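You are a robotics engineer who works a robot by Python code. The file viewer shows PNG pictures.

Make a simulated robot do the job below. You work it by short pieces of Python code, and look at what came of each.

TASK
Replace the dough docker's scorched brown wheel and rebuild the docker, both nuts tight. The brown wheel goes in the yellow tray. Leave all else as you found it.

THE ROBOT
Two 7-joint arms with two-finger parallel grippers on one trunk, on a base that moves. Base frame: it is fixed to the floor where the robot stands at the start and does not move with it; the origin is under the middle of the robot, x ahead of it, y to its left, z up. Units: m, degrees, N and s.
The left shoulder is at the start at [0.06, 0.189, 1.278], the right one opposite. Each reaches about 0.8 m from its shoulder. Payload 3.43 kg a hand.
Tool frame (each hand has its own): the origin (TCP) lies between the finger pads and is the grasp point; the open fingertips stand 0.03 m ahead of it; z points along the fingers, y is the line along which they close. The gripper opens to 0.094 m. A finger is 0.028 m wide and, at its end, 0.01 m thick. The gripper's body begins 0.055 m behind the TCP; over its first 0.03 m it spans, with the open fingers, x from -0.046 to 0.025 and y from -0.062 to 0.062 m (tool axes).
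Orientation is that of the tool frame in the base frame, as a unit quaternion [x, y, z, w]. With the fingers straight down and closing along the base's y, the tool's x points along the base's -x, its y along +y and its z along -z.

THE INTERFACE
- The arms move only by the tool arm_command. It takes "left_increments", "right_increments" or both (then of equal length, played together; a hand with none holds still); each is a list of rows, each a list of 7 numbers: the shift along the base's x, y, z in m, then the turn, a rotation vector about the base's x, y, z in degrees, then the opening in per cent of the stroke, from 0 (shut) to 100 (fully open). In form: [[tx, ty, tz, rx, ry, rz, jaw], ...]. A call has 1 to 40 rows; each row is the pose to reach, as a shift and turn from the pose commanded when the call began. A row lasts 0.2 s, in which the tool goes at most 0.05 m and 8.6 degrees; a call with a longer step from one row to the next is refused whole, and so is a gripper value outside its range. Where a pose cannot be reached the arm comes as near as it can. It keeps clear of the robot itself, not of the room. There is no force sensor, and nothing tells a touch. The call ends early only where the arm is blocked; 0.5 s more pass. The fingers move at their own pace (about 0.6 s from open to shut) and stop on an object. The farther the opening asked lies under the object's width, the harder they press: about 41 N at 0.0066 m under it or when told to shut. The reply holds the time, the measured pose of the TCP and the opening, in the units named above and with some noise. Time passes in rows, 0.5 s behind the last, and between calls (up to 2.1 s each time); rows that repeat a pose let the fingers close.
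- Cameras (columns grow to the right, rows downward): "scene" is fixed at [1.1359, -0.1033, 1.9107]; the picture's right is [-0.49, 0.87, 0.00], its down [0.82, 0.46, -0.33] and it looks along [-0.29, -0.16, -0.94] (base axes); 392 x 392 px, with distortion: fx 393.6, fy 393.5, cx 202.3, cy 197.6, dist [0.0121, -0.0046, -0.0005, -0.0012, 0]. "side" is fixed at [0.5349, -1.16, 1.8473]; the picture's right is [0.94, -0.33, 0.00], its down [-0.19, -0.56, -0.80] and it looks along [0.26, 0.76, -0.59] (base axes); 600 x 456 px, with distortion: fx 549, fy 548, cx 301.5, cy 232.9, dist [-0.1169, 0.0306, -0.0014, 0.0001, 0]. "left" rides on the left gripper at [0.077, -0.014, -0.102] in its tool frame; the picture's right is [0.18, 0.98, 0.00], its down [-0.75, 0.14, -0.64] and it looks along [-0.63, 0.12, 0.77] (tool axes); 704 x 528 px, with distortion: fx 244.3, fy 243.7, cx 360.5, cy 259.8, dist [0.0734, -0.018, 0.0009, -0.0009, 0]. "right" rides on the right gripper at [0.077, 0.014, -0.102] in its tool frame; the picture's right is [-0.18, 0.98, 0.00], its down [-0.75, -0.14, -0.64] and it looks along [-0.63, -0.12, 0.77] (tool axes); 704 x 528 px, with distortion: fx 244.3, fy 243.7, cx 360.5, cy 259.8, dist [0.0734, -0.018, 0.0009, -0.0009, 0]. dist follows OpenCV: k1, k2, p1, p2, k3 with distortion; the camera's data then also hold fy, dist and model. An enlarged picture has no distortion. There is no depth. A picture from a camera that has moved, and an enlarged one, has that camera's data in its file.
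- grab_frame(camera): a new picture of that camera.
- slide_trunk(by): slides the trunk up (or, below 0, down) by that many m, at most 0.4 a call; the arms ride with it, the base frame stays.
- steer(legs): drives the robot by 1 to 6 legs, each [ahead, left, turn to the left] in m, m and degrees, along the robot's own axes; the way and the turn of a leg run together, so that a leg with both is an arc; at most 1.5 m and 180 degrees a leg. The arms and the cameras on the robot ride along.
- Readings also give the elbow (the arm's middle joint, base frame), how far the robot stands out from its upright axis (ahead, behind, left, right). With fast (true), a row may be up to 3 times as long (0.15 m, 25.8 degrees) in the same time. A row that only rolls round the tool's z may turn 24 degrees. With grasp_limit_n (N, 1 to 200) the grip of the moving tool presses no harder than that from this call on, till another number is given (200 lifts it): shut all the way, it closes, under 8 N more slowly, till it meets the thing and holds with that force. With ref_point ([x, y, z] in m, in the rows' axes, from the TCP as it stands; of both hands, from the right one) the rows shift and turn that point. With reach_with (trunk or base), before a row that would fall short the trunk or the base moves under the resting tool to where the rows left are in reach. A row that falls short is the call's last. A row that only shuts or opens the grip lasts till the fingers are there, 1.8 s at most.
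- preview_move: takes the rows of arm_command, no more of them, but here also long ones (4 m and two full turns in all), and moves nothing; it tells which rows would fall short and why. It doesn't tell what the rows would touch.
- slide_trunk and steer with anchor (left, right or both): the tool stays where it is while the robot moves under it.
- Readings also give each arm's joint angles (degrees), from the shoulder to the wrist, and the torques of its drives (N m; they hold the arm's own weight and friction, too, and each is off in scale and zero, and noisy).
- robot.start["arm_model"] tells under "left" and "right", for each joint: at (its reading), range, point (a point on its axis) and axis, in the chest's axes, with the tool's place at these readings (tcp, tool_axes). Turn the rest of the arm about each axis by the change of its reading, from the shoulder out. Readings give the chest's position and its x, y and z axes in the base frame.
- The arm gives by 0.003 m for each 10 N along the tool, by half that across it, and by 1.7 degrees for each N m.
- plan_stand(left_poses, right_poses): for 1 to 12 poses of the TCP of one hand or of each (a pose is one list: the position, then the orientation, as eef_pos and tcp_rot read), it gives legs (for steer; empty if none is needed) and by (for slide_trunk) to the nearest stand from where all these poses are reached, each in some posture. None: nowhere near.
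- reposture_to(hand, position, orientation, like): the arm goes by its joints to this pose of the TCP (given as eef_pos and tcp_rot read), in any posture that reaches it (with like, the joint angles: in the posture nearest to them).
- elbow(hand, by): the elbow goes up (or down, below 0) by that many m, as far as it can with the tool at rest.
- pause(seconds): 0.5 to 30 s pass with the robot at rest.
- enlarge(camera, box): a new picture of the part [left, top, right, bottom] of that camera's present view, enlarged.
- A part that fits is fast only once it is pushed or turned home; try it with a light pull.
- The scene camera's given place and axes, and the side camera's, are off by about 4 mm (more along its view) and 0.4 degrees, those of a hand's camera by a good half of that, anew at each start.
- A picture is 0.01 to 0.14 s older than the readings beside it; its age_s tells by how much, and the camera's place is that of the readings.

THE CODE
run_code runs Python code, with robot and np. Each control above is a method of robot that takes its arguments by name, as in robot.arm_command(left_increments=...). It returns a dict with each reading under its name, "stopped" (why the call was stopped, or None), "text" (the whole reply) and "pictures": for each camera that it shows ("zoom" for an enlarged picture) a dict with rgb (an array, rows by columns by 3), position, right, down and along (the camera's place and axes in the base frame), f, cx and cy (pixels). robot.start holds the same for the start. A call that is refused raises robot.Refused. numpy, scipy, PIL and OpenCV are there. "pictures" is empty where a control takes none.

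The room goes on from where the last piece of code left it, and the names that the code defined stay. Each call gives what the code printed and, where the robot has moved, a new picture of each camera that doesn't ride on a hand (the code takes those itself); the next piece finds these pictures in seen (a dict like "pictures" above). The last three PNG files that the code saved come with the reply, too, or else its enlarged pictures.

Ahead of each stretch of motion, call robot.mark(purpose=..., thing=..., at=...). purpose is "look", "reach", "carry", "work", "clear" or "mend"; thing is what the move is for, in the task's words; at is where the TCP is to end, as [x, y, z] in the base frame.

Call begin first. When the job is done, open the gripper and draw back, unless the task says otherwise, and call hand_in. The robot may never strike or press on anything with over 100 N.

Request:
begin()

```text
The code runs in /workdir/runs/start0.
time_s: 0.0
left_eef_pos: [0.3763, 0.1697, 1.2]
left_tcp_rot: [0.0, 1.0, 0.0, 0.0]
left_grip_width: 0.094
left_joint angles: [-3.6, 11.1, 4.3, 121.2, 0.0, 43.4, 3.6]
left_joint torques: [0.79, -9.03, -5.82, -4.5, 0.03, 0.06, 0.0]
left_elbow: [0.1678, 0.1816, 1.5772]
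right_eef_pos: [0.3194, -0.1459, 1.1636]
right_tcp_rot: [0.0, 1.0, 0.001, -0.002]
right_grip_width: 0.0939
right_joint angles: [-9.3, 1.6, 15.6, 130.0, 0.0, 32.7, 9.3]
right_joint torques: [-0.2, -4.44, -4.31, -4.57, -0.02, 0.0, 0.01]
right_elbow: [0.1452, -0.1764, 1.5792]
trunk travel left (down, up): [-0.85, 0.14]
robot x, y, heading: [0.001, 0.0008, 0.0]
stands out: [0.424, 0.23, 0.258, 0.264]
chest position: [0.0009, -0.0005, 1.2776]
chest axes: [[1.0, 0.0, -0.001], [0.0, 1.0, -0.0001], [0.001, 0.0001, 1.0]]
at 0 s; pictures: scene, side
```

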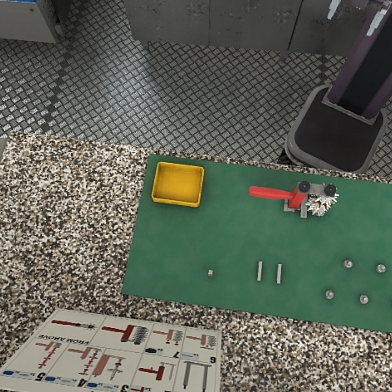

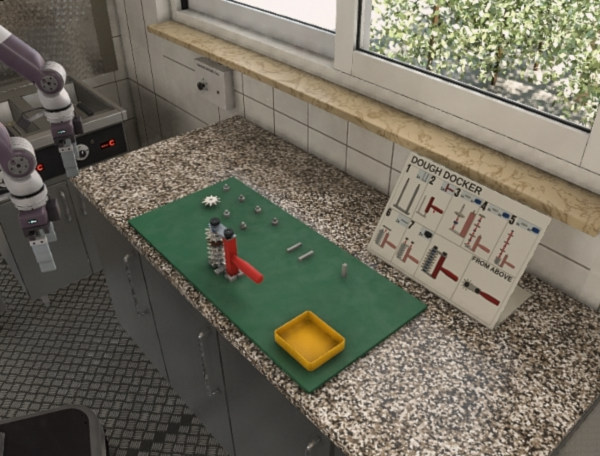

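```python
from PIL import Image
import json
def save(p,name):
    Image.fromarray(np.asarray(p['rgb']).astype(np.uint8)).save(name)
print(robot.start.keys())
print(robot.start['text'])
print(robot.start['arm_model'])
r=robot.enlarge(camera='side',box=[360,140,560,340]); save(r['pictures']['zoom'],'a.png'); print(r['text'])
r=robot.enlarge(camera='side',box=[180,200,280,300]); save(r['pictures']['zoom'],'b.png')
r=robot.enlarge(camera='scene',box=[245,160,345,260]); save(r['pictures']['zoom'],'c.png')
print({k:v for k,v in r['pictures']['zoom'].items() if k!='rgb'})
```

```text
dict_keys(['stopped', 'text', 'time_s', 'left_eef_pos', 'left_tcp_rot', 'left_grip_width', 'left_joint angles', 'left_joint torques', 'left_elbow', 'right_eef_pos', 'right_tcp_rot', 'right_grip_width', 'right_joint angles', 'right_joint torques', 'right_elbow', 'trunk travel left (down, up)', 'robot x, y, heading', 'stands out', 'chest position', 'chest axes', 'pictures', 'arm_model'])
time_s: 0.0
left_eef_pos: [0.3763, 0.1697, 1.2]
left_tcp_rot: [0.0, 1.0, 0.0, 0.0]
left_grip_width: 0.094
left_joint angles: [-3.6, 11.1, 4.3, 121.2, 0.0, 43.4, 3.6]
left_joint torques: [0.79, -9.03, -5.82, -4.5, 0.03, 0.06, 0.0]
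left_elbow: [0.1678, 0.1816, 1.5772]
right_eef_pos: [0.3194, -0.1459, 1.1636]
right_tcp_rot: [0.0, 1.0, 0.001, -0.002]
right_grip_width: 0.0939
right_joint angles: [-9.3, 1.6, 15.6, 130.0, 0.0, 32.7, 9.3]
right_joint torques: [-0.2, -4.44, -4.31, -4.57, -0.02, 0.0, 0.01]
right_elbow: [0.1452, -0.1764, 1.5792]
trunk travel left (down, up): [-0.85, 0.14]
robot x, y, heading: [0.001, 0.0008, 0.0]
stands out: [0.424, 0.23, 0.258, 0.264]
chest position: [0.0009, -0.0005, 1.2776]
chest axes: [[1.0, 0.0, -0.001], [0.0, 1.0, -0.0001], [0.001, 0.0001, 1.0]]
{'left': {'at': [-3.55, 11.08, 4.34, 121.16, -0.01, 43.41, 3.56], 'range': [[-129.0, 129.0], [-18.0, 155.0], [-26.0, 95.0], [2.0, 147.0], [-164.0, 164.0], [-115.0, 55.0], [-172.0, 172.0]], 'point': [[0.0589, 0.1888, -0.0995], [0.0588, 0.1888, 0.0005], [0.0891, 0.1869, 0.1563], [0.1644, 0.1822, 0.3002], [0.249, 0.1769, 0.2613], [0.3753, 0.1691, 0.1278], [0.3754, 0.1691, 0.0578]], 'axis': [[-0.001, -0.0001, 1.0], [0.062, 0.9981, 0.0001], [0.062, 0.9981, 0.0001], [0.062, 0.9981, 0.0001], [-0.6867, 0.0426, 0.7257], [0.062, 0.9981, 0.0002], [-0.0011, -0.0001, 1.0]], 'slides': [False, False, False, False, False, False, False], 'tcp': [0.3755, 0.1691, -0.0772], 'tool_axes': [[-1.0, 0.0, -0.0011], [0.0, 1.0, 0.0001], [0.0011, 0.0001, -1.0]]}, 'right': {'at': [-9.28, 1.64, 15.62, 130.02, 0.0, 32.72, 9.28], 'range': [[-129.0, 129.0], [-18.0, 155.0], [-26.0, 95.0], [2.0, 147.0], [-164.0, 164.0], [-115.0, 55.0], [-172.0, 172.0]], 'point': [[0.0589, -0.1889, -0.0996], [0.0588, -0.1889, 0.0004], [0.0631, -0.1882, 0.1591], [0.1421, -0.1752, 0.3005], [0.2172, -0.163, 0.2465], [0.3154, -0.147, 0.0919], [0.3155, -0.147, 0.0219]], 'axis': [[0.001, 0.0001, -1.0], [-0.1612, 0.9869, -0.0001], [-0.1612, 0.9869, -0.0001], [-0.1612, 0.9869, -0.0001],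 [0.5342, 0.0872, -0.8408], [-0.1612, 0.9869, -0.0001], [0.0009, 0.0, -1.0]], 'slides': [False, False, False, False, False, False, False], 'tcp': [0.3156, -0.147, -0.1131], 'tool_axes': [[-1.0, 0.0, -0.0009], [0.0, 1.0, 0.0], [0.0009, 0.0, -1.0]]}}
2.20 times; it has an f, cx and cy of its own
{'position': array([ 1.1359, -0.1033,  1.9107]), 'right': array([-0.4855,  0.8743,  0.    ]), 'down': array([ 0.8239,  0.4575, -0.3345]), 'along': array([-0.2925, -0.1624, -0.9424]), 'f': 1542.1, 'cx': -167.2, 'cy': 147.4, 'age_s': 0.018}
at 0 s; pictures: a.png, b.png, c.png
```

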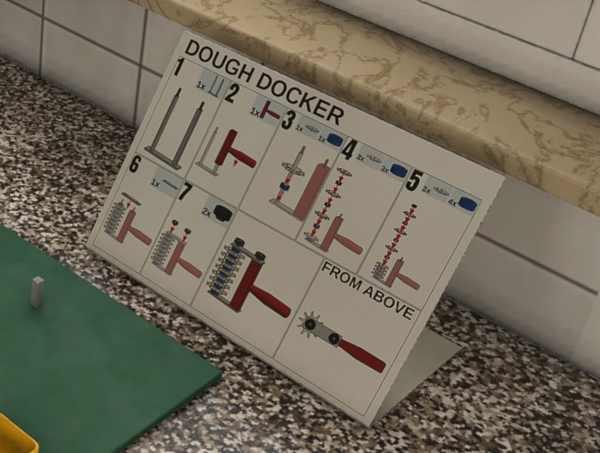

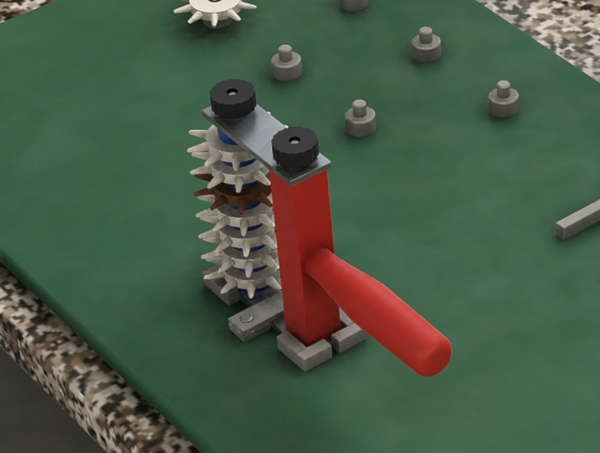

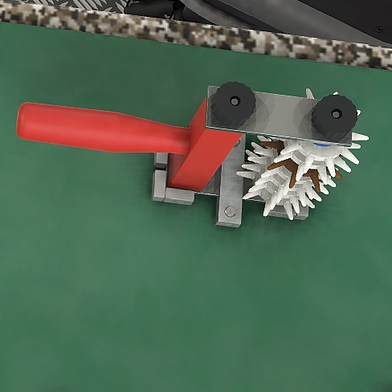

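```python
r=robot.enlarge(camera='side',box=[385,145,475,235]); save(r['pictures']['zoom'],'a.png')
r=robot.enlarge(camera='side',box=[445,170,545,270]); save(r['pictures']['zoom'],'b.png')
r=robot.enlarge(camera='side',box=[365,210,465,300]); save(r['pictures']['zoom'],'c.png')
```

```text
at 0 s; pictures: a.png, b.png, c.png
```

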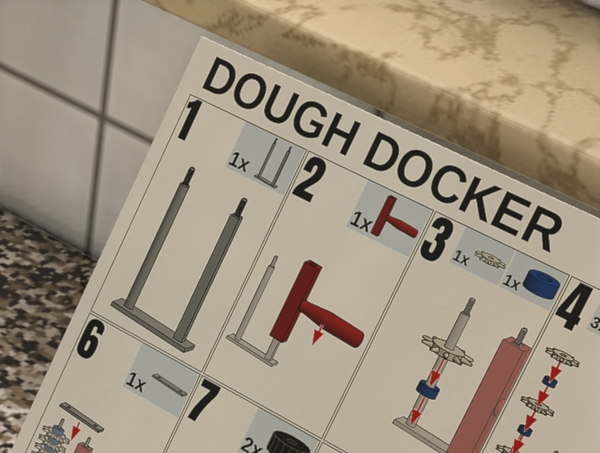

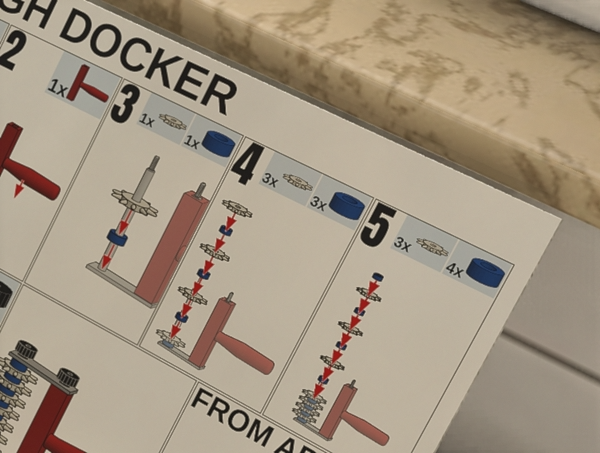

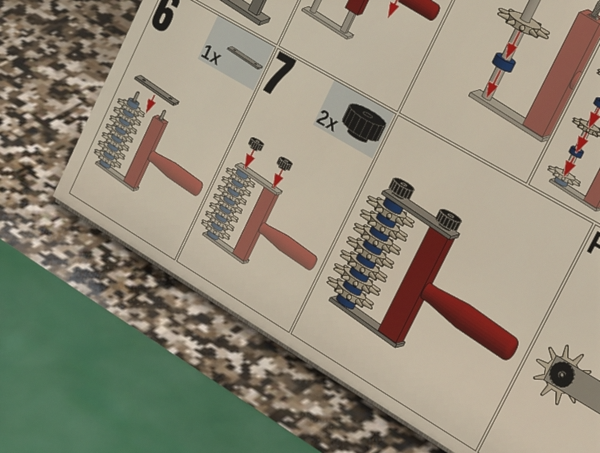

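```python
r=robot.enlarge(camera='side',box=[190,170,290,245]); save(r['pictures']['zoom'],'a.png')
r=robot.enlarge(camera='side',box=[185,212,265,288]); save(r['pictures']['zoom'],'b.png')
r=robot.enlarge(camera='side',box=[270,225,370,300]); save(r['pictures']['zoom'],'c.png')
```

```text
at 0 s; pictures: a.png, b.png, c.png
```

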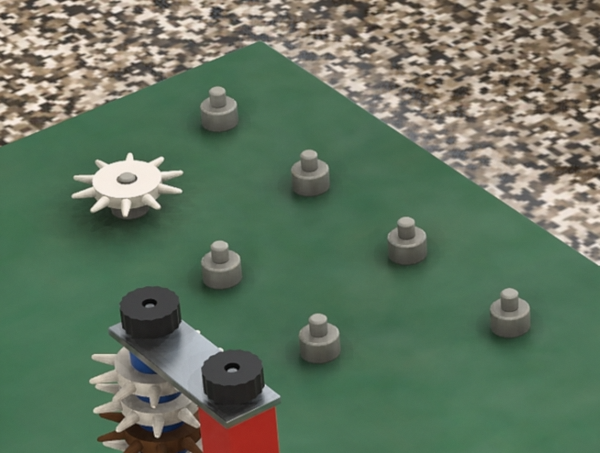

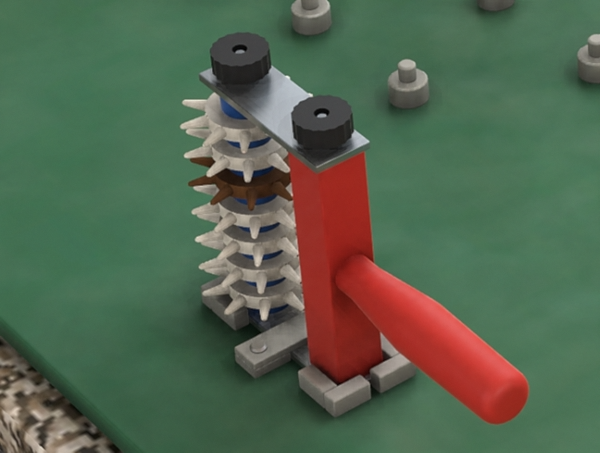

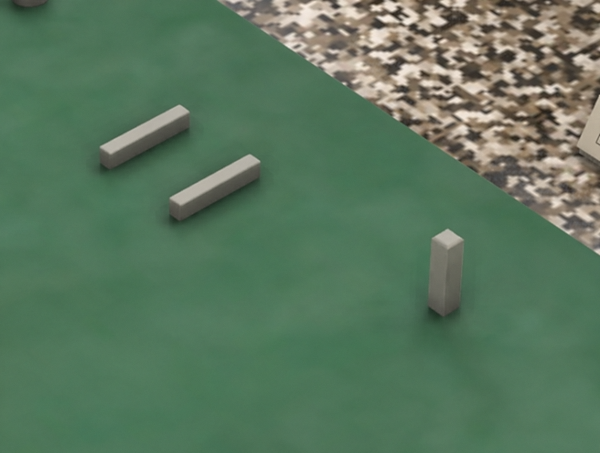

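```python
r=robot.enlarge(camera='scene',box=[312,240,392,320]); save(r['pictures']['zoom'],'a.png')
r=robot.enlarge(camera='scene',box=[195,230,295,330]); save(r['pictures']['zoom'],'b.png')
r=robot.enlarge(camera='scene',box=[20,290,230,392]); save(r['pictures']['zoom'],'c.png')
```

```text
at 0 s; pictures: a.png, b.png, c.png
```

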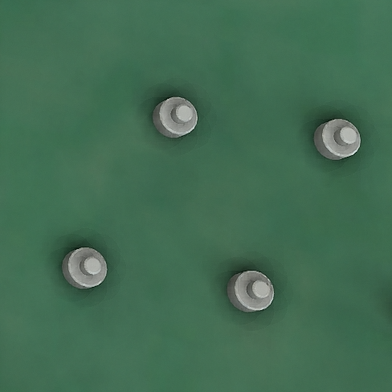

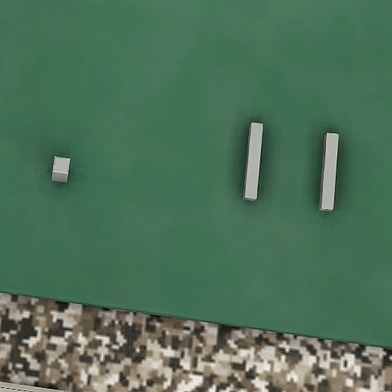

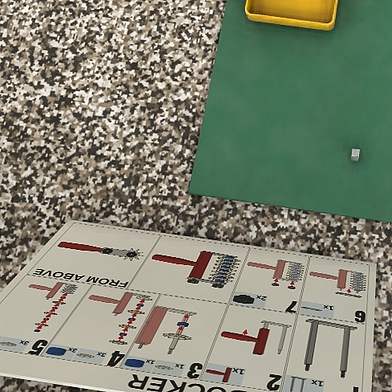

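```python
import cv2
from scipy.spatial.transform import Rotation as R
def cam(p):
    Rm=np.array([p['right'],p['down'],p['along']],float)
    u,s,vt=np.linalg.svd(Rm); Rm=u@vt
    K=np.array([[p['f'],0,p['cx']],[0,p.get('fy',p['f']),p['cy']],[0,0,1.]])
    d=np.array(p.get('dist',[0,0,0,0,0]),float)
    return np.array(p['position'],float),Rm,K,d
def ray(p,uv):
    o,Rm,K,d=cam(p)
    x=cv2.undistortPointsIter(np.array([[uv]],float),K,d,None,None,(3,100,1e-10))[0,0]
    v=Rm.T@np.array([x[0],x[1],1.]); return o,v/np.linalg.norm(v)
def proj(p,X):
    o,Rm,K,d=cam(p)
    X=np.atleast_2d(np.array(X,float))
    uv,_=cv2.projectPoints((X-o)@Rm.T,np.zeros(3),np.zeros(3),K,d)
    return uv[:,0,:]
def onz(p,uv,z):
    o,v=ray(p,uv); return o+v*(z-o[2])/v[2]
def tri(*pairs):
    A=np.zeros((3,3));b=np.zeros(3);rs=[]
    for p,uv in pairs:
        o,v=ray(p,uv);M=np.eye(3)-np.outer(v,v);A+=M;b+=M@o;rs.append((o,M))
    X=np.linalg.solve(A,b)
    return X,[float(np.linalg.norm(M@(X-o))) for o,M in rs]
np.set_printoptions(precision=4,suppress=True,linewidth=150)
def zoom(c,box,name=None):
    p=robot.enlarge(camera=c,box=box)['pictures']['zoom']
    if name: save(p,name)
    return p
def grab(c,name=None):
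    r=robot.grab_frame(camera=c); p=r['pictures'][c]
    if name: save(p,name)
    return p
pl=grab('left','a.png'); pr=grab('right','b.png')
print({k:v for k,v in pl.items() if k!='rgb'})
print({k:v for k,v in robot.start['pictures']['side'].items() if k!='rgb'})
zs=zoom('side',[185,212,265,288]); zc=zoom('scene',[245,160,345,260])
print('nutA',tri((zs,(239,48)),(zc,(336,113))))
print('nutB',tri((zs,(323,113)),(zc,(235,101))))
print('bolt',tri((zs,(258,347)),(zc,(230,212))))
zs2=zoom('side',[190,170,290,245]); zc2=zoom('scene',[312,240,392,320])
for a,b in [((318,318),(182,113)),((219,245),(347,135)),((509,293),(92,265)),((406,221),(259,289))]:
    print(tri((zs2,a),(zc2,b)))
```

```text
{'position': array([0.3002, 0.1543, 1.3021]), 'right': array([-0.1837,  0.983 ,  0.001 ]), 'down': array([0.7553, 0.1405, 0.6402]), 'along': array([ 0.6291,  0.1183, -0.7682]), 'f': 244.3, 'cx': 360.5, 'cy': 259.8, 'fy': 243.7, 'dist': array([ 0.0734, -0.018 ,  0.0009, -0.0009,  0.    ]), 'model': 'radial', 'age_s': 0.019}
{'position': array([ 0.5349, -1.16  ,  1.8473]), 'right': array([ 0.9449, -0.3274,  0.    ]), 'down': array([-0.1945, -0.5614, -0.8044]), 'along': array([ 0.2633,  0.7601, -0.5941]), 'f': 549.0, 'cx': 301.5, 'cy': 232.9, 'fy': 548.0, 'dist': array([-0.1169,  0.0306, -0.0014,  0.0001,  0.    ]), 'model': 'radial', 'age_s': 0.048}
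nutA (array([0.6996, 0.0012, 1.0389]), [0.0012620831292676743, 0.0012620831292674561])
nutB (array([ 0.7227, -0.0558,  1.0383]), [0.002159059166327372, 0.0021590591663273547])
bolt (array([ 0.7046, -0.0076,  0.8675]), [0.013859179742032749, 0.01385917974203269])
(array([0.801 , 0.1353, 0.9165]), [0.0004149323119992878, 0.00041493231199925154])
(array([0.7698, 0.2142, 0.9159]), [4.910672934072671e-05, 4.910672934069612e-05])
(array([0.8952, 0.1241, 0.9174]), [0.0008107148894905603, 0.0008107148894904092])
(array([0.8647, 0.2023, 0.9173]), [4.448813837473575e-05, 4.448813837484432e-05])
at 0 s; pictures: a.png, b.png
```

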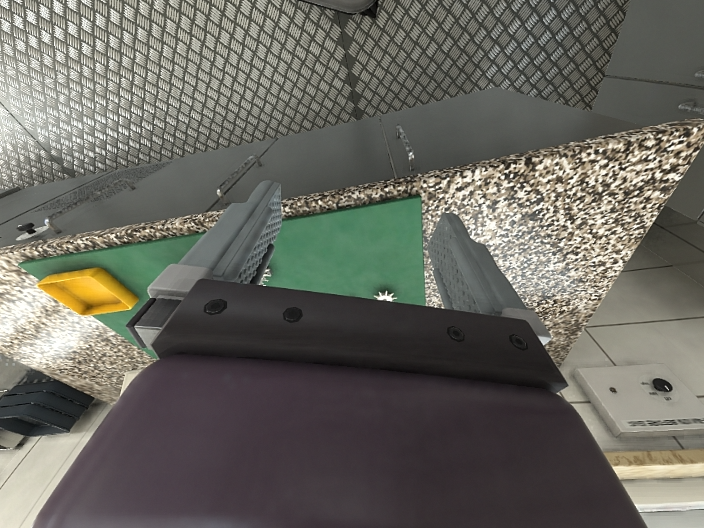

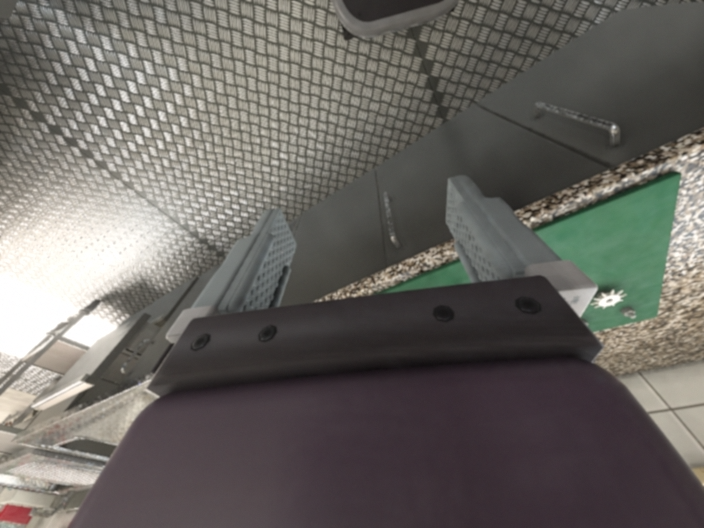

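```python
S=robot.start['pictures']['side']; C=robot.start['pictures']['scene']
a=zoom('side',[260,300,360,400],'a.png'); b=zoom('scene',[135,140,225,230],'b.png')
c=zoom('scene',[272,168,342,238],'c.png')
zs3=zoom('side',[270,225,370,300]); zc3=zoom('scene',[195,230,295,330])
print('post',tri((zs3,(447,238)),(zc3,(62,164))))
print('barA ends',tri((zs3,(105,149)),(zc3,(331,134))),tri((zs3,(184,108)),(zc3,(326,209))))
print('barB ends',tri((zs3,(175,201)),(zc3,(257,124))),tri((zs3,(255,158)),(zc3,(250,198))))
print('mat corner far right',tri((S,(426,306)),(C,(123,294))))
print('mat corner near right',tri((S,(310,391)),(C,(149,155))))
```

```text
post (array([ 0.9961, -0.1603,  0.9368]), [0.0035111527433636554, 0.0035111527433635582])
barA ends (array([ 0.8881, -0.0173,  0.9071]), [0.0016511842427490728, 0.0016511842427490491]) (array([0.933 , 0.0005, 0.9067]), [0.001567922706842877, 0.0015679227068428685])
barB ends (array([ 0.9061, -0.0626,  0.9063]), [0.002386354864874375, 0.0023863548648747103]) (array([ 0.9511, -0.0455,  0.9066]), [0.0023147538098285537, 0.0023147538098285455])
mat corner far right (array([ 1.1463, -0.3303,  0.8934]), [0.004374973971997323, 0.004374973971997522])
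mat corner near right (array([ 0.7856, -0.4763,  0.893 ]), [0.0050136556588055645, 0.005013655658805675])
at 0 s; pictures: a.png, b.png, c.png
```

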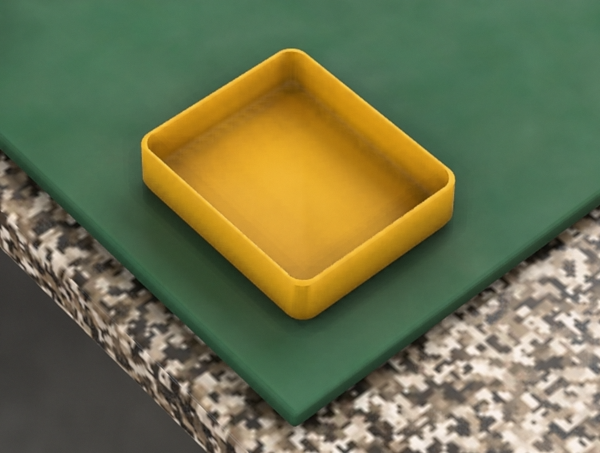

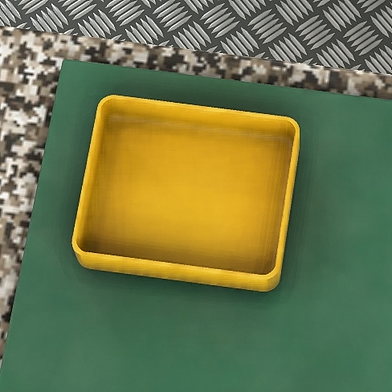

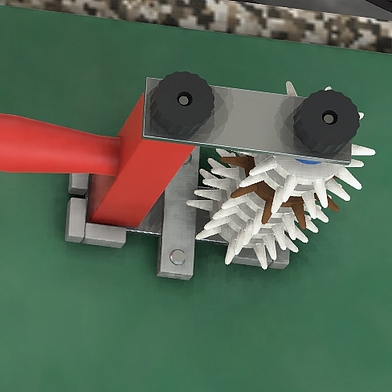

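```python
TH=np.radians(22.05); U=np.array([np.cos(TH),np.sin(TH),0]); V=np.array([-np.sin(TH),np.cos(TH),0]); Z=np.array([0,0,1.])
def uvz(X): X=np.asarray(X); return np.array([X@U,X@V,X[2]])
def W(u,v,z): return u*U+v*V+z*Z
rs=[robot.grab_frame(camera='left') for i in range(8)]
print(rs[0].keys()); print(rs[0]['text'])
print(np.array([r['pictures']['left']['position'] for r in rs]))
a=zoom('scene',[270,70,392,192],'a.png'); b=zoom('side',[0,230,300,456],'b.png'); c=zoom('left',[230,0,530,225],'c.png')
print('tray',[uvz(tri((zoom('side',[260,300,360,400]),p),(zoom('scene',[135,140,225,230]),q))[0]) for p,q in [((143,141),(296,121)),((291,50),(277,276)),((453,178),(75,250)),((302,283),(103,97))]])
for n,p in [('new',(127,177)),('p5',(309,154)),('p6',(218,91))]:
    print(n,uvz(onz(zs2,p,0.9165)))
```

```text
dict_keys(['stopped', 'text', 'taken', 'pictures'])
taken
[[0.3002 0.1543 1.3021]
 [0.3002 0.1543 1.3021]
 [0.3002 0.1543 1.3021]
 [0.3002 0.1543 1.3021]
 [0.3002 0.1543 1.3021]
 [0.3002 0.1543 1.3021]
 [0.3002 0.1543 1.3021]
 [0.3002 0.1543 1.3021]]
tray [array([ 0.5842, -0.577 ,  0.925 ]), array([ 0.6865, -0.5762,  0.9228]), array([ 0.6855, -0.7004,  0.9254]), array([ 0.5829, -0.6999,  0.9256])]
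new [ 0.7937 -0.0072  0.9165]
p5 [ 0.8784 -0.0517  0.9165]
p6 [0.8788 0.0324 0.9165]
at 0 s; pictures: a.png, b.png, c.png
```

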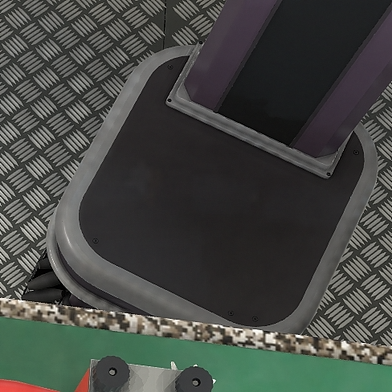

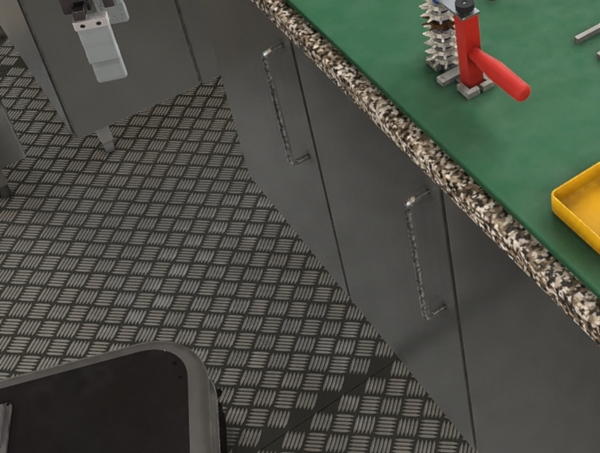

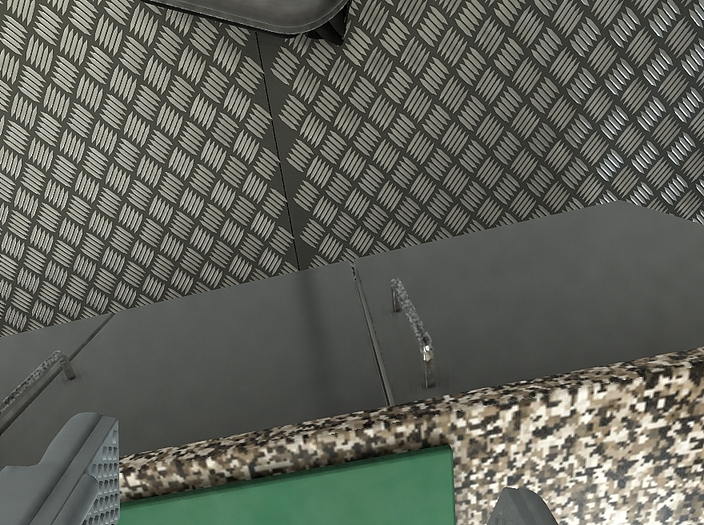

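```python
# base corner and cabinet
print('base top front-right corner',tri((b,(178,378)),(a,(96,242))))
for z in (0.25,0.3):
    print(z,[onz(a,p,z)[:2] for p in [(52,250),(110,305),(200,332),(300,325),(378,190),(130,75)]],[onz(c,p,z)[:2] for p in [(200,22),(280,37),(345,5)]])
print('wheel',onz(c,(343,43),0.08),onz(a,(25,290),0.08))
print('handle',[uvz(x) for x in [tri((b,(266,52)),(c,(428,352)))[0],tri((b,(293,163)),(c,(394,283)))[0],tri((b,(282,46)),(c,(430,385)))[0]]])
print('cab bottom edge at z=.1',[uvz(onz(c,p,0.1)) for p in [(110,313),(353,259)]],[uvz(onz(b,p,0.1)) for p in [(350,298),(245,180)]])
print('cab door bottom',uvz(tri((b,(350,298)),(c,(353,259)))[0]),tri((b,(350,298)),(c,(353,259)))[1])
print('counter edge',[uvz(onz(C,p,0.89)) for p in [(150,148),(280,164),(380,177)]])
print('mat left corners',[uvz(onz(S,p,0.895)) for p in [(128,221),(233,177)]])
AM=robot.start['arm_model']
def fk(hand,q):
    m=AM[hand]; T=np.eye(4); pts=[]
    for i in range(7):
        ax=np.array(m['axis'][i]);ax/=np.linalg.norm(ax);p=np.array(m['point'][i])
        pts.append((T@np.r_[p,1])[:3])
        Ti=np.eye(4);Ti[:3,:3]=R.from_rotvec(ax*np.radians(q[i]-m['at'][i])).as_matrix();Ti[:3,3]=p-Ti[:3,:3]@p
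        T=T@Ti
    return (T@np.r_[m['tcp'],1])[:3],T[:3,:3]@np.array(m['tool_axes']).T,np.array(pts)
from scipy.optimize import least_squares
def ik(hand,p,Rm,q0=None):
    m=AM[hand];lo,hi=np.array(m['range']).T
    q0=np.clip(np.array(m['at'] if q0 is None else q0,float),lo+1e-3,hi-1e-3)
    def f(q):
        a,b,_=fk(hand,q);return np.r_[(a-p)*1000,R.from_matrix(b@Rm.T).as_rotvec()*300,(q-q0)*1e-3]
    s=least_squares(f,q0,bounds=(lo,hi));return s.x,np.linalg.norm(s.fun[:6])
Rd=np.diag([-1.,1,-1])
for dz in (-0.38,-0.35,-0.32,-0.28,-0.24,-0.2,-0.16):
    best=0
    for r_ in np.arange(0.40,0.60,0.005):
        q,e=ik('left',np.array([0.0588+r_,0.1888,dz]),Rd)
        if e<0.3: best=r_;qb=q
    print(dz,round(best,3),qb.round(0))
```

```text
base top front-right corner (array([ 0.2627, -0.1017,  0.468 ]), [0.03247389465217638, 0.032473894652176365])
0.25 [array([ 0.2139, -0.1658]), array([ 0.2531, -0.056 ]), array([0.2295, 0.0731]), array([0.1502, 0.1936]), array([-0.1107,  0.2151]), array([-0.1156, -0.1874])] [array([0.2396, 0.0041]), array([0.2346, 0.1069]), array([0.1906, 0.1831])]
0.3 [array([ 0.2416, -0.1639]), array([ 0.2797, -0.0574]), array([0.2567, 0.0678]), array([0.1799, 0.1846]), array([-0.0731,  0.2055]), array([-0.0779, -0.1849])] [array([0.2425, 0.0112]), array([0.2377, 0.1091]), array([0.1958, 0.1817])]
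wheel [0.213  0.1938 0.08  ] [ 0.2044 -0.1798  0.08  ]
handle [array([0.5207, 0.103 , 0.7595]), array([0.5184, 0.1022, 0.5027]), array([0.5503, 0.1031, 0.7574])]
cab bottom edge at z=.1 [array([ 0.5503, -0.3929,  0.1   ]), array([0.553 , 0.0708, 0.1   ])] [array([0.5625, 0.0861, 0.1   ]), array([0.5496, 0.5382, 0.1   ])]
cab door bottom [0.5528 0.0696 0.1211] [0.0035770772449156838, 0.003577077244915752]
counter edge [array([ 0.5224, -0.7341,  0.89  ]), array([ 0.5271, -0.3597,  0.89  ]), array([ 0.5331, -0.0796,  0.89  ])]
mat left corners [array([0.5512, 0.0881, 0.895 ]), array([0.9444, 0.0891, 0.895 ])]
-0.38 0.555 [ 0. 95. -8. 40. -0. 53. -0.]
-0.35 0.56 [ 0. 90. -7. 43. -0. 54. -0.]
-0.32 0.56 [ 0. 84. -6. 48. -0. 54. -0.]
-0.28 0.555 [ 0. 76. -5. 55. -0. 54. -0.]
-0.24 0.545 [ 0. 69. -4. 62. -0. 54. -0.]
-0.2 0.535 [  0.  66. -12.  71.  -0.  55.  -0.]
-0.16 0.51 [ 0. 52. -3. 76. -0. 55. -0.]
at 0 s; pictures: none, as the robot has not moved
```

```python
goal=W(0.26,-0.42,0); th=TH
d=R.from_euler('z',-th/2).apply(goal)*(th/2)/np.sin(th/2)
print(goal,d)
robot.mark(purpose='reach',thing="the dough docker's nut",at=list(map(float,W(0.636,-0.25,1.2))))
r=robot.steer(legs=[[float(d[0]),float(d[1]),float(np.degrees(th))]])
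print(r['text']); last=r
print(uvz(np.r_[r['robot x, y, heading'][:2],0]),uvz(r['left_eef_pos']),uvz(r['right_eef_pos']))
pl=grab('left','a.png')
```

```text
[ 0.3987 -0.2917  0.    ] [ 0.3376 -0.3648  0.    ]
time_s: 3.4
left_eef_pos: [0.6853, 0.0106, 1.1991]
left_tcp_rot: [-0.193, 0.981, 0.0, -0.002]
left_grip_width: 0.094
left_joint angles: [-3.5, 11.1, 4.3, 121.1, 0.0, 43.5, 3.5]
left_joint torques: [0.58, -9.11, -5.9, -4.49, 0.02, 0.07, -0.01]
left_elbow: [0.4846, -0.0588, 1.5777]
right_eef_pos: [0.7491, -0.3051, 1.1624]
right_tcp_rot: [-0.193, 0.981, -0.001, -0.002]
right_grip_width: 0.0939
right_joint angles: [-9.3, 1.7, 15.6, 130.0, 0.0, 32.8, 9.3]
right_joint torques: [-0.16, -4.8, -4.25, -4.42, 0.02, 0.02, -0.03]
right_elbow: [0.5947, -0.3981, 1.5769]
trunk travel left (down, up): [-0.85, 0.14]
robot x, y, heading: [0.398, -0.2918, 22.1]
stands out: [0.425, 0.264, 0.258, 0.267]
chest position: [0.4014, -0.2901, 1.2769]
chest axes: [[0.9252, 0.3795, -0.0016], [-0.3795, 0.9252, 0.0003], [0.0016, 0.0003, 1.0]]
[ 0.2593 -0.4199  0.    ] [ 0.6392 -0.2474  1.1991] [ 0.5798 -0.564   1.1624]
at 3 s; pictures: scene, side, a.png
```

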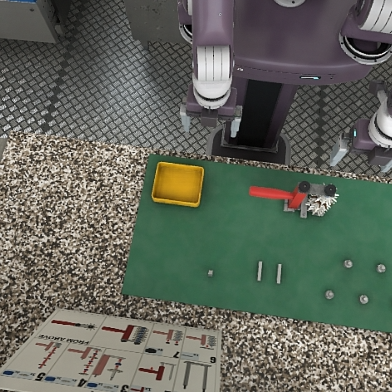

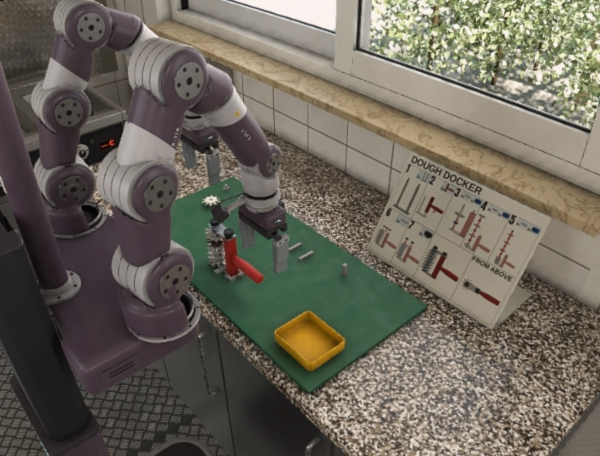

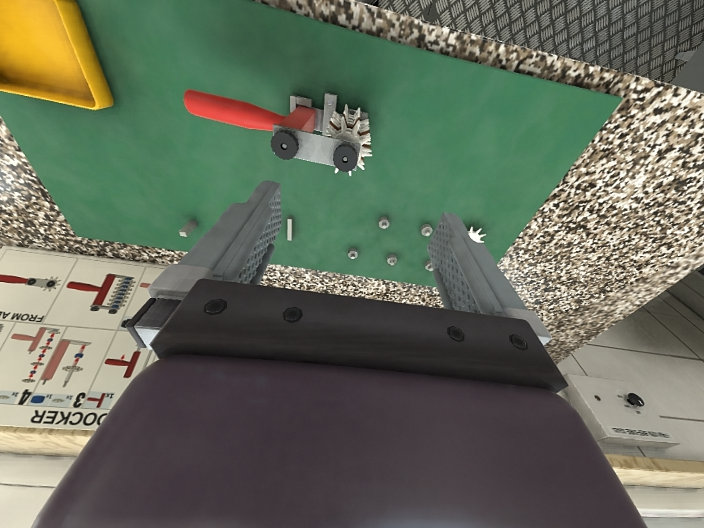

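```python
h0=zoom('left',[260,88,380,178],'a.png')
h0b=zoom('left',[340,200,500,320],'b.png')
h0c=zoom('right',[352,100,704,364],'c.png')
print({k:v for k,v in h0.items() if k!='rgb'})
```

```text
{'position': array([ 0.6209, -0.0336,  1.3011]), 'right': array([-0.5425,  0.84  ,  0.0011]), 'down': array([0.6461, 0.4165, 0.6396]), 'along': array([ 0.5368,  0.3477, -0.7687]), 'f': 1458.3, 'cx': 588.4, 'cy': 1002.3, 'age_s': 0.019}
at 3 s; pictures: a.png, b.png, c.png
```

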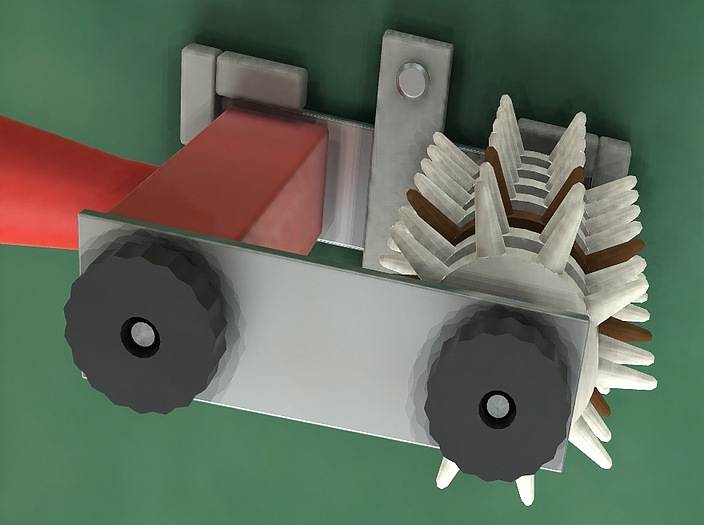

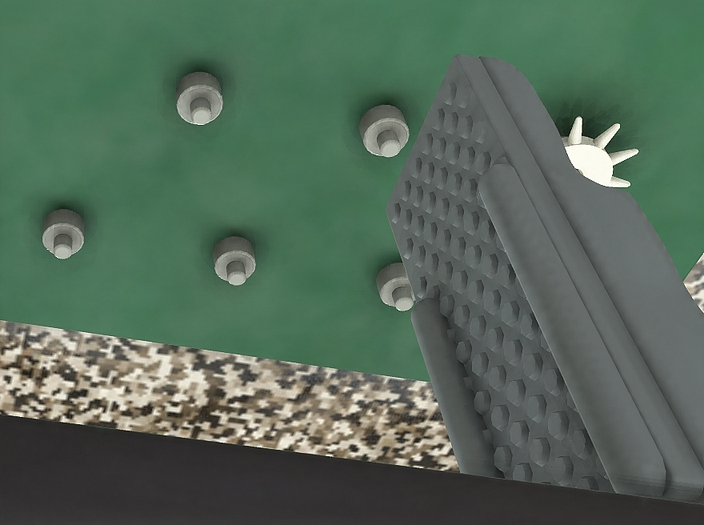

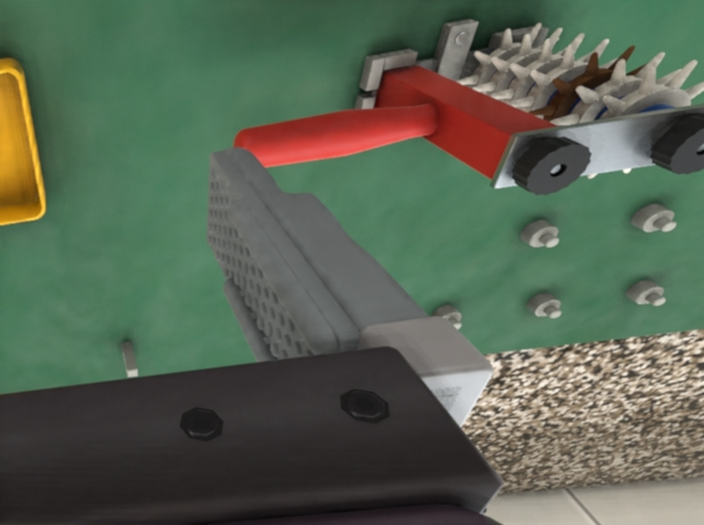

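```python
def pose(r,hand='left'):
    return np.array(r[hand+'_eef_pos'],float),R.from_quat(r[hand+'_tcp_rot']).as_matrix()
P0,R0=pose(last)
print(last['left_eef_pos'],last['left_tcp_rot'])
o,Rm,K,d_=cam(h0)
print('cam in tool',R0.T@(o-P0),'\n',Rm@R0)
o,Rm,K,d_=cam(robot.start['pictures']['side'])
Ps,Rs=pose(robot.start)
h0r=zoom('right',[590,150,704,236],'c.png')
f1=zoom('left',[230,165,350,255],'a.png'); f2=zoom('left',[385,195,505,285],'b.png')
for n,pp in [('A',[(h0,(498,410)),(zs,(239,48)),(zc,(336,113))]),('B',[(h0,(141,337)),(zs,(323,113)),(zc,(235,101))])]:
    X,e=tri(*pp);print(n,uvz(X),e)
    print([uvz(onz(p,q,1.039)) for p,q in pp])
for q,a_,b_ in [((201,116),(318,318),(182,113)),((390,149),(219,245),(347,135)),((63,251),(509,293),(92,265)),((237,277),(406,221),(259,289))]:
    X,e=tri((h0b,q),(zs2,a_),(zc2,b_));print(uvz(X),np.round(e,4),uvz(onz(h0b,q,0.9165)))
```

```text
[0.6853, 0.0106, 1.1991] [-0.193, 0.981, 0.0, -0.002]
cam in tool [ 0.0767 -0.0164 -0.1017] 
 [[ 0.1839  0.9829  0.0004]
 [-0.7532  0.1412 -0.6424]
 [-0.6315  0.1178  0.7663]]
A [ 0.6484 -0.2627  1.0394] [0.0013703816825201298, 0.0010197568344657213, 0.0019180326295938632]
[array([ 0.6477, -0.2638,  1.039 ]), array([ 0.6491, -0.2633,  1.039 ]), array([ 0.648 , -0.2606,  1.039 ])]
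B [ 0.6482 -0.324   1.0388] [0.0014457458115823185, 0.0020735212318571446, 0.002599921007709002]
[array([ 0.6471, -0.325 ,  1.039 ]), array([ 0.649 , -0.3264,  1.039 ]), array([ 0.6476, -0.3214,  1.039 ])]
[ 0.7927 -0.1752  0.9156] [0.0012 0.001  0.0005] [ 0.7909 -0.1758  0.9165]
[ 0.7935 -0.0906  0.9153] [0.0011 0.0007 0.0004] [ 0.7918 -0.0919  0.9165]
[ 0.876  -0.2204  0.9159] [0.0013 0.0016 0.0006] [ 0.8738 -0.2205  0.9165]
[ 0.877  -0.1363  0.9155] [0.0016 0.0015 0.0002] [ 0.8741 -0.137   0.9165]
at 3 s; pictures: c.png, a.png, b.png
```

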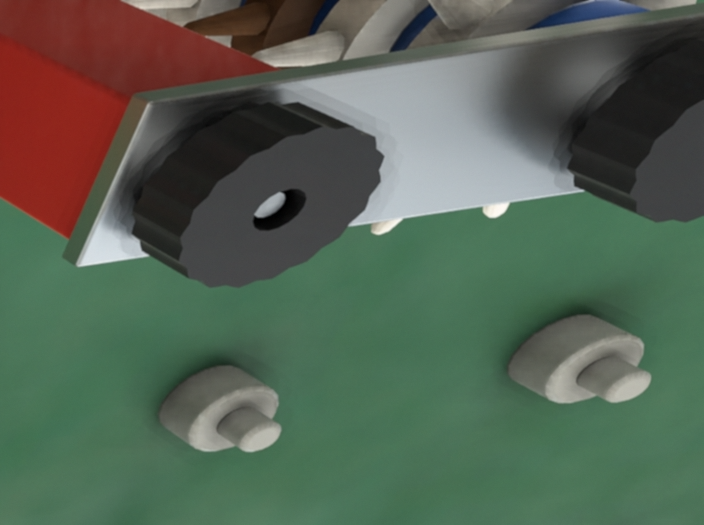

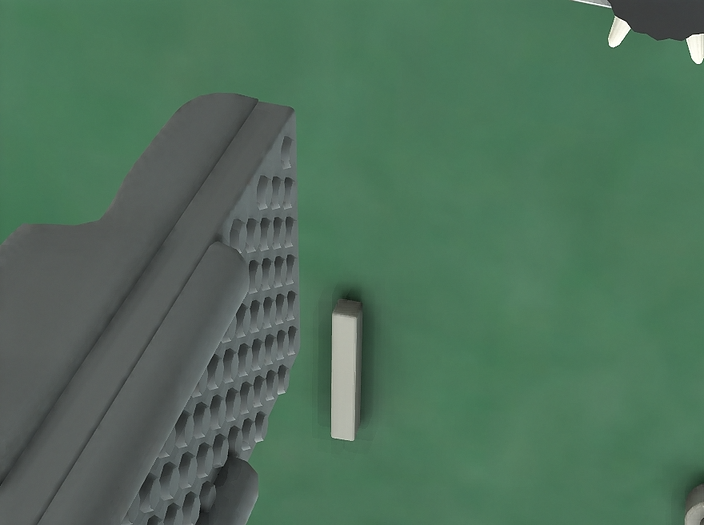

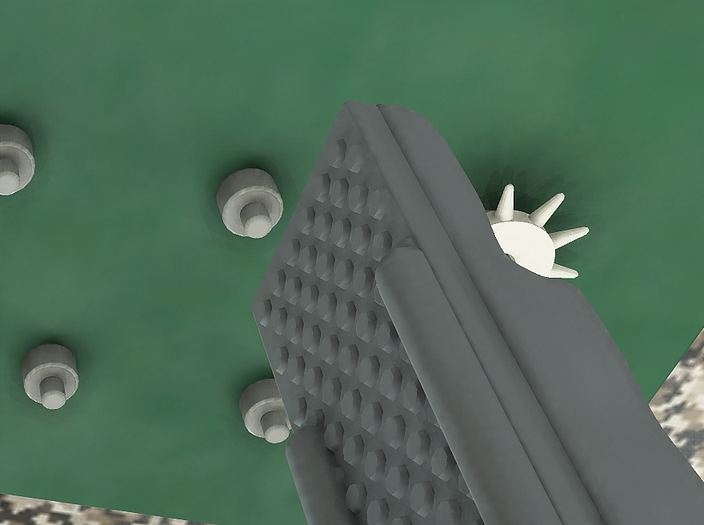

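```python
o,Rm,K,d_=cam(robot.start['pictures']['side'])
# camera mount (given) from the first picture, when the tool was straight down
MOUNT={'left':(np.array([0.077,-0.014,-0.102]),np.array([[0.1837,0.983,0.0],[-0.7536,0.1408,-0.6421],[-0.6312,0.1179,0.7666]])),
       'right':(np.array([0.077,0.014,-0.102]),np.array([[-0.1837,0.983,0.0],[-0.7536,-0.1408,-0.6421],[-0.6312,-0.1179,0.7666]]))}
def orth(M): u,s,vt=np.linalg.svd(M); return u@vt
def tool_from_pic(p,hand='left'):
    o,Rm,K,d=cam(p); t,M=MOUNT[hand]; Rt=Rm.T@orth(M); return o-Rt@t,Rt
def tray_(p,uv,hand='left'):
    P,Rt=tool_from_pic(p,hand); o,v=ray(p,uv); return Rt.T@(o-P),Rt.T@v
for p,q in [(f1,(294,108)),(f1,(299,355)),(f2,(345,102)),(f2,(252,308))]:
    o,v=tray_(p,q); print(o+v*(0.03-o[2])/v[2])
P,Rt=tool_from_pic(h0); print(P,last['left_eef_pos'],R.from_matrix(Rt).as_quat())
P,Rt=tool_from_pic(h0r,'right'); print(P,last['right_eef_pos'],R.from_matrix(Rt).as_quat())
P,Rt=tool_from_pic(pr,'right'); print(P,robot.start['right_eef_pos'],R.from_matrix(Rt).as_quat())
X,e=tri((h0,(141,337)),(h0r,(279,209)));print('B hole top',uvz(X),e)
X,e=tri((h0,(142,333)),(h0r,(270,205)));print('B stud top',uvz(X),e)
X,e=tri((h0,(80,215)),(h0r,(146,102)));print('plate corner',uvz(X),e)
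X,e=tri((h0b,(201,116)),(h0r,(260,435)));print('peg',uvz(X),e)
X,e=tri((h0b,(390,149)),(h0r,(631,385)));print('peg',uvz(X),e)
print([uvz(onz(h0,q,1.029)) for q in [(80,215),(589,319),(561,471),(82,378)]])
print('nut',[uvz(onz(h0,q,1.039)) for q in [(65,332),(217,344)]])
rows=[[0,0,0,0,0,-24*i,100] for i in range(1,8)]
print(robot.preview_move(left_increments=rows)['text'])
rows=[[0,0,0,0,0,24*i,100] for i in range(1,9)]
print(robot.preview_move(left_increments=rows)['text'])
```

```text
[ 0.0145 -0.0473  0.03  ]
[-0.0135 -0.0473  0.03  ]
[0.0141 0.0482 0.03  ]
[-0.0132  0.0482  0.03  ]
[0.6865 0.0085 1.1988] [0.6853, 0.0106, 1.1991] [-0.1932  0.9812 -0.0001 -0.0017]
[ 0.7496 -0.3055  1.163 ] [0.7491, -0.3051, 1.1624] [-0.1933  0.9811 -0.0006 -0.001 ]
[ 0.3193 -0.147   1.1634] [0.3194, -0.1459, 1.1636] [ 0.0008  1.      0.0003 -0.0014]
B hole top [ 0.6451 -0.3242  1.0404] [0.0015726972675351172, 0.001572697267535197]
B stud top [ 0.645  -0.3244  1.0389] [0.0014908736904894672, 0.0014908736904892532]
plate corner [ 0.6318 -0.3377  1.0255] [0.001689978413600175, 0.001689978413600278]
peg [ 0.788 -0.176  0.918] [0.0017561361789640553, 0.0017561361789642778]
peg [ 0.7877 -0.0932  0.9196] [0.0020391402586224074, 0.0020391402586223866]
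[array([ 0.6326, -0.3373,  1.029 ]), array([ 0.6327, -0.2505,  1.029 ]), array([ 0.6597, -0.2506,  1.029 ]), array([ 0.6594, -0.3378,  1.029 ])]
nut [array([ 0.6487, -0.3376,  1.039 ]), array([ 0.6459, -0.3124,  1.039 ])]
every row is in reach
left hand would fall short: row 8 (row 8: joint 7 at its end (1 is at the shoulder); short by 0.001 m and 22.0 degrees; another posture of the arm reaches the last pose; with reach_with the robot looks for a place from which the rows are in reach)
at 3 s; pictures: scene, side
```

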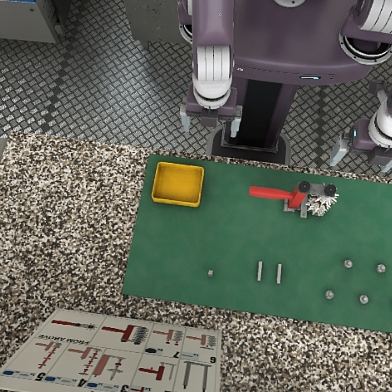

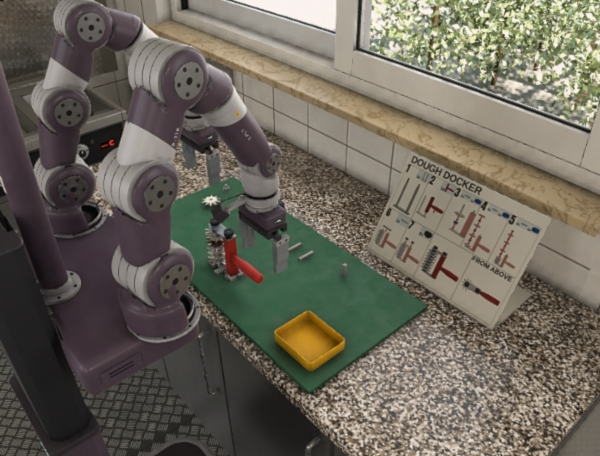

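```python
def psi_of(Rt):
    y=Rt[:,1]; return np.degrees(np.arctan2(-(y@U),y@V))
def tilt_of(Rt): z=Rt[:,2]; return np.degrees([z@U,z@V])
def actual(hand='left',p=None):
    p=p or grab(hand); P,Rt=tool_from_pic(p,hand); return uvz(P),psi_of(Rt),tilt_of(Rt)
cmd={}
for h in ('left','right'):
    a_,ps,t=actual(h); cmd[h]=np.r_[a_,ps,100.]; print(h,cmd[h],t)
LOG=[]
def incs(hand,rows):
    c=cmd[hand]; out=[]
    for r_ in rows:
        d=W(*(np.array(r_[:3])-c[:3])); out.append([float(d[0]),float(d[1]),float(d[2]),0.,0.,float(r_[3]-c[3]),float(np.clip(r_[4],0,100))])
    return out
def go(left=None,right=None,quiet=False,**kw):
    global last
    rows={h:[np.array(x,float) for x in v] for h,v in (('left',left),('right',right)) if v is not None}
    n=max(len(v) for v in rows.values())
    for h in rows: rows[h]+= [rows[h][-1]]*(n-len(rows[h]))
    r=robot.arm_command(**{h+'_increments':incs(h,v) for h,v in rows.items()},**kw); last=r
    for h in rows:
        cmd[h]=rows[h][-1].copy()
        p=grab(h); a_,ps,t=actual(h,p)
        LOG.append(dict(h=h,cmd=cmd[h].copy(),act=a_,psi=ps,tilt=t,read=uvz(r[h+'_eef_pos']),q=r[h+'_joint angles'],tq=r[h+'_joint torques'],w=r[h+'_grip_width'],t=r['time_s']))
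        if not quiet: print(h,'t',r['time_s'],'n',n,'cmd',cmd[h],'| err mm',((a_-cmd[h][:3])*1000).round(2),'dpsi %.2f'%((ps-cmd[h][3]+180)%360-180),'tilt',t.round(2),'| read-act',((uvz(r[h+'_eef_pos'])-a_)*1000).round(1),'w',r[h+'_grip_width'],'\n   q',r[h+'_joint angles'],'tq',r[h+'_joint torques'])
    if r['stopped']: print('STOPPED',r['stopped']); print(r['text']); raise RuntimeError('stopped')
    return r
def flow(start,wps,vmax=0.04,wmax=8.3,rad=0.03,acc=0.012,vend=0.006):
    """rows along a polyline with rounded corners; points are (u,v,z,psi,jaw)"""
    pts=[np.array(start,float)]+[np.array(w,float) for w in wps]
    dense=[pts[0]]
    for i in range(1,len(pts)-1):
        a,b,c=pts[i-1],pts[i],pts[i+1]
        la,lc=np.linalg.norm((a-b)[:3]),np.linalg.norm((c-b)[:3])
        rr=rad[i-1] if hasattr(rad,'__len__') else rad
        p0=b+(a-b)*min(rr/max(la,1e-9),0.5 if i>1 else 1.0); p1=b+(c-b)*min(rr/max(lc,1e-9),0.5 if i<len(pts)-2 else 1.0)
        s0=dense[-1]; dense+=[s0+(p0-s0)*t for t in np.linspace(0,1,60)[1:]]
        dense+=[(1-t)**2*p0+2*t*(1-t)*b+t*t*p1 for t in np.linspace(0,1,60)[1:]]
    s0=dense[-1]; dense+=[s0+(pts[-1]-s0)*t for t in np.linspace(0,1,120)[1:]]
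    D=np.array(dense); ds=np.linalg.norm(np.diff(D[:,:3],axis=0),axis=1); dp=np.abs(np.diff(D[:,3]))
    s=np.r_[0,np.cumsum(ds)]; sm=(s[1:]+s[:-1])/2
    v=np.minimum(vmax,np.minimum(np.sqrt(vend**2+2*acc*sm),np.sqrt(vend**2+2*acc*np.maximum(s[-1]-sm,0))))
    T=np.r_[0,np.cumsum(np.maximum(np.maximum(ds/v,dp/wmax),1e-9))]
    n=max(1,int(np.ceil(T[-1]-1e-6))); tt=np.linspace(0,T[-1],n+1)[1:]
    return [np.array([np.interp(t,T,D[:,k]) for k in range(5)]) for t in tt]
def mark(purpose,thing,at): robot.mark(purpose=purpose,thing=thing,at=[float(x) for x in W(*at[:3])])
def zat(c,X,half=60,name=None,p=None):
    p=p or grab(c); uv=proj(p,W(*X))[0]; H,Wd=p['rgb'].shape[:2]; hh=half*H/Wd
    x0=int(np.clip(uv[0]-half,0,Wd-2*half)); y0=int(np.clip(uv[1]-hh,0,H-2*hh))
    return zoom(c,[x0,y0,int(x0+2*half),int(y0+2*hh)],name)
A=np.array([0.6480,-0.2630]); B=np.array([0.6478,-0.3242])
mark('reach',"the docker's wheel-side nut",[*A,1.0605])
go(left=flow(cmd['left'],[[0.645,-0.258,1.135,-90,70]]))
h1A=zat('left',[*A,1.039],name='a.png'); h1B=zat('left',[*B,1.039],name='b.png'); h1=grab('left','c.png')
```

```text
left [  0.6395  -0.2499   1.1988   0.2236 100.    ] [-0.196   0.0266]
right [  0.5801  -0.5646   1.163    0.2435 100.    ] [-0.1217 -0.0417]
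left t 7.0 n 11 cmd [  0.645  -0.258   1.135 -90.     70.   ] | err mm [-1.78  2.01  2.24] dpsi -0.07 tilt [0.03 0.27] | read-act [-1.4  0.8 -1. ] w 0.066 
   q [-5.1, 16.8, 10.9, 120.7, -0.5, 31.6, -84.8] tq [0.3, -10.14, -6.25, -3.66, 0.02, 0.13, 0.01]
at 7 s; pictures: scene, side, a.png, b.png, c.png
```

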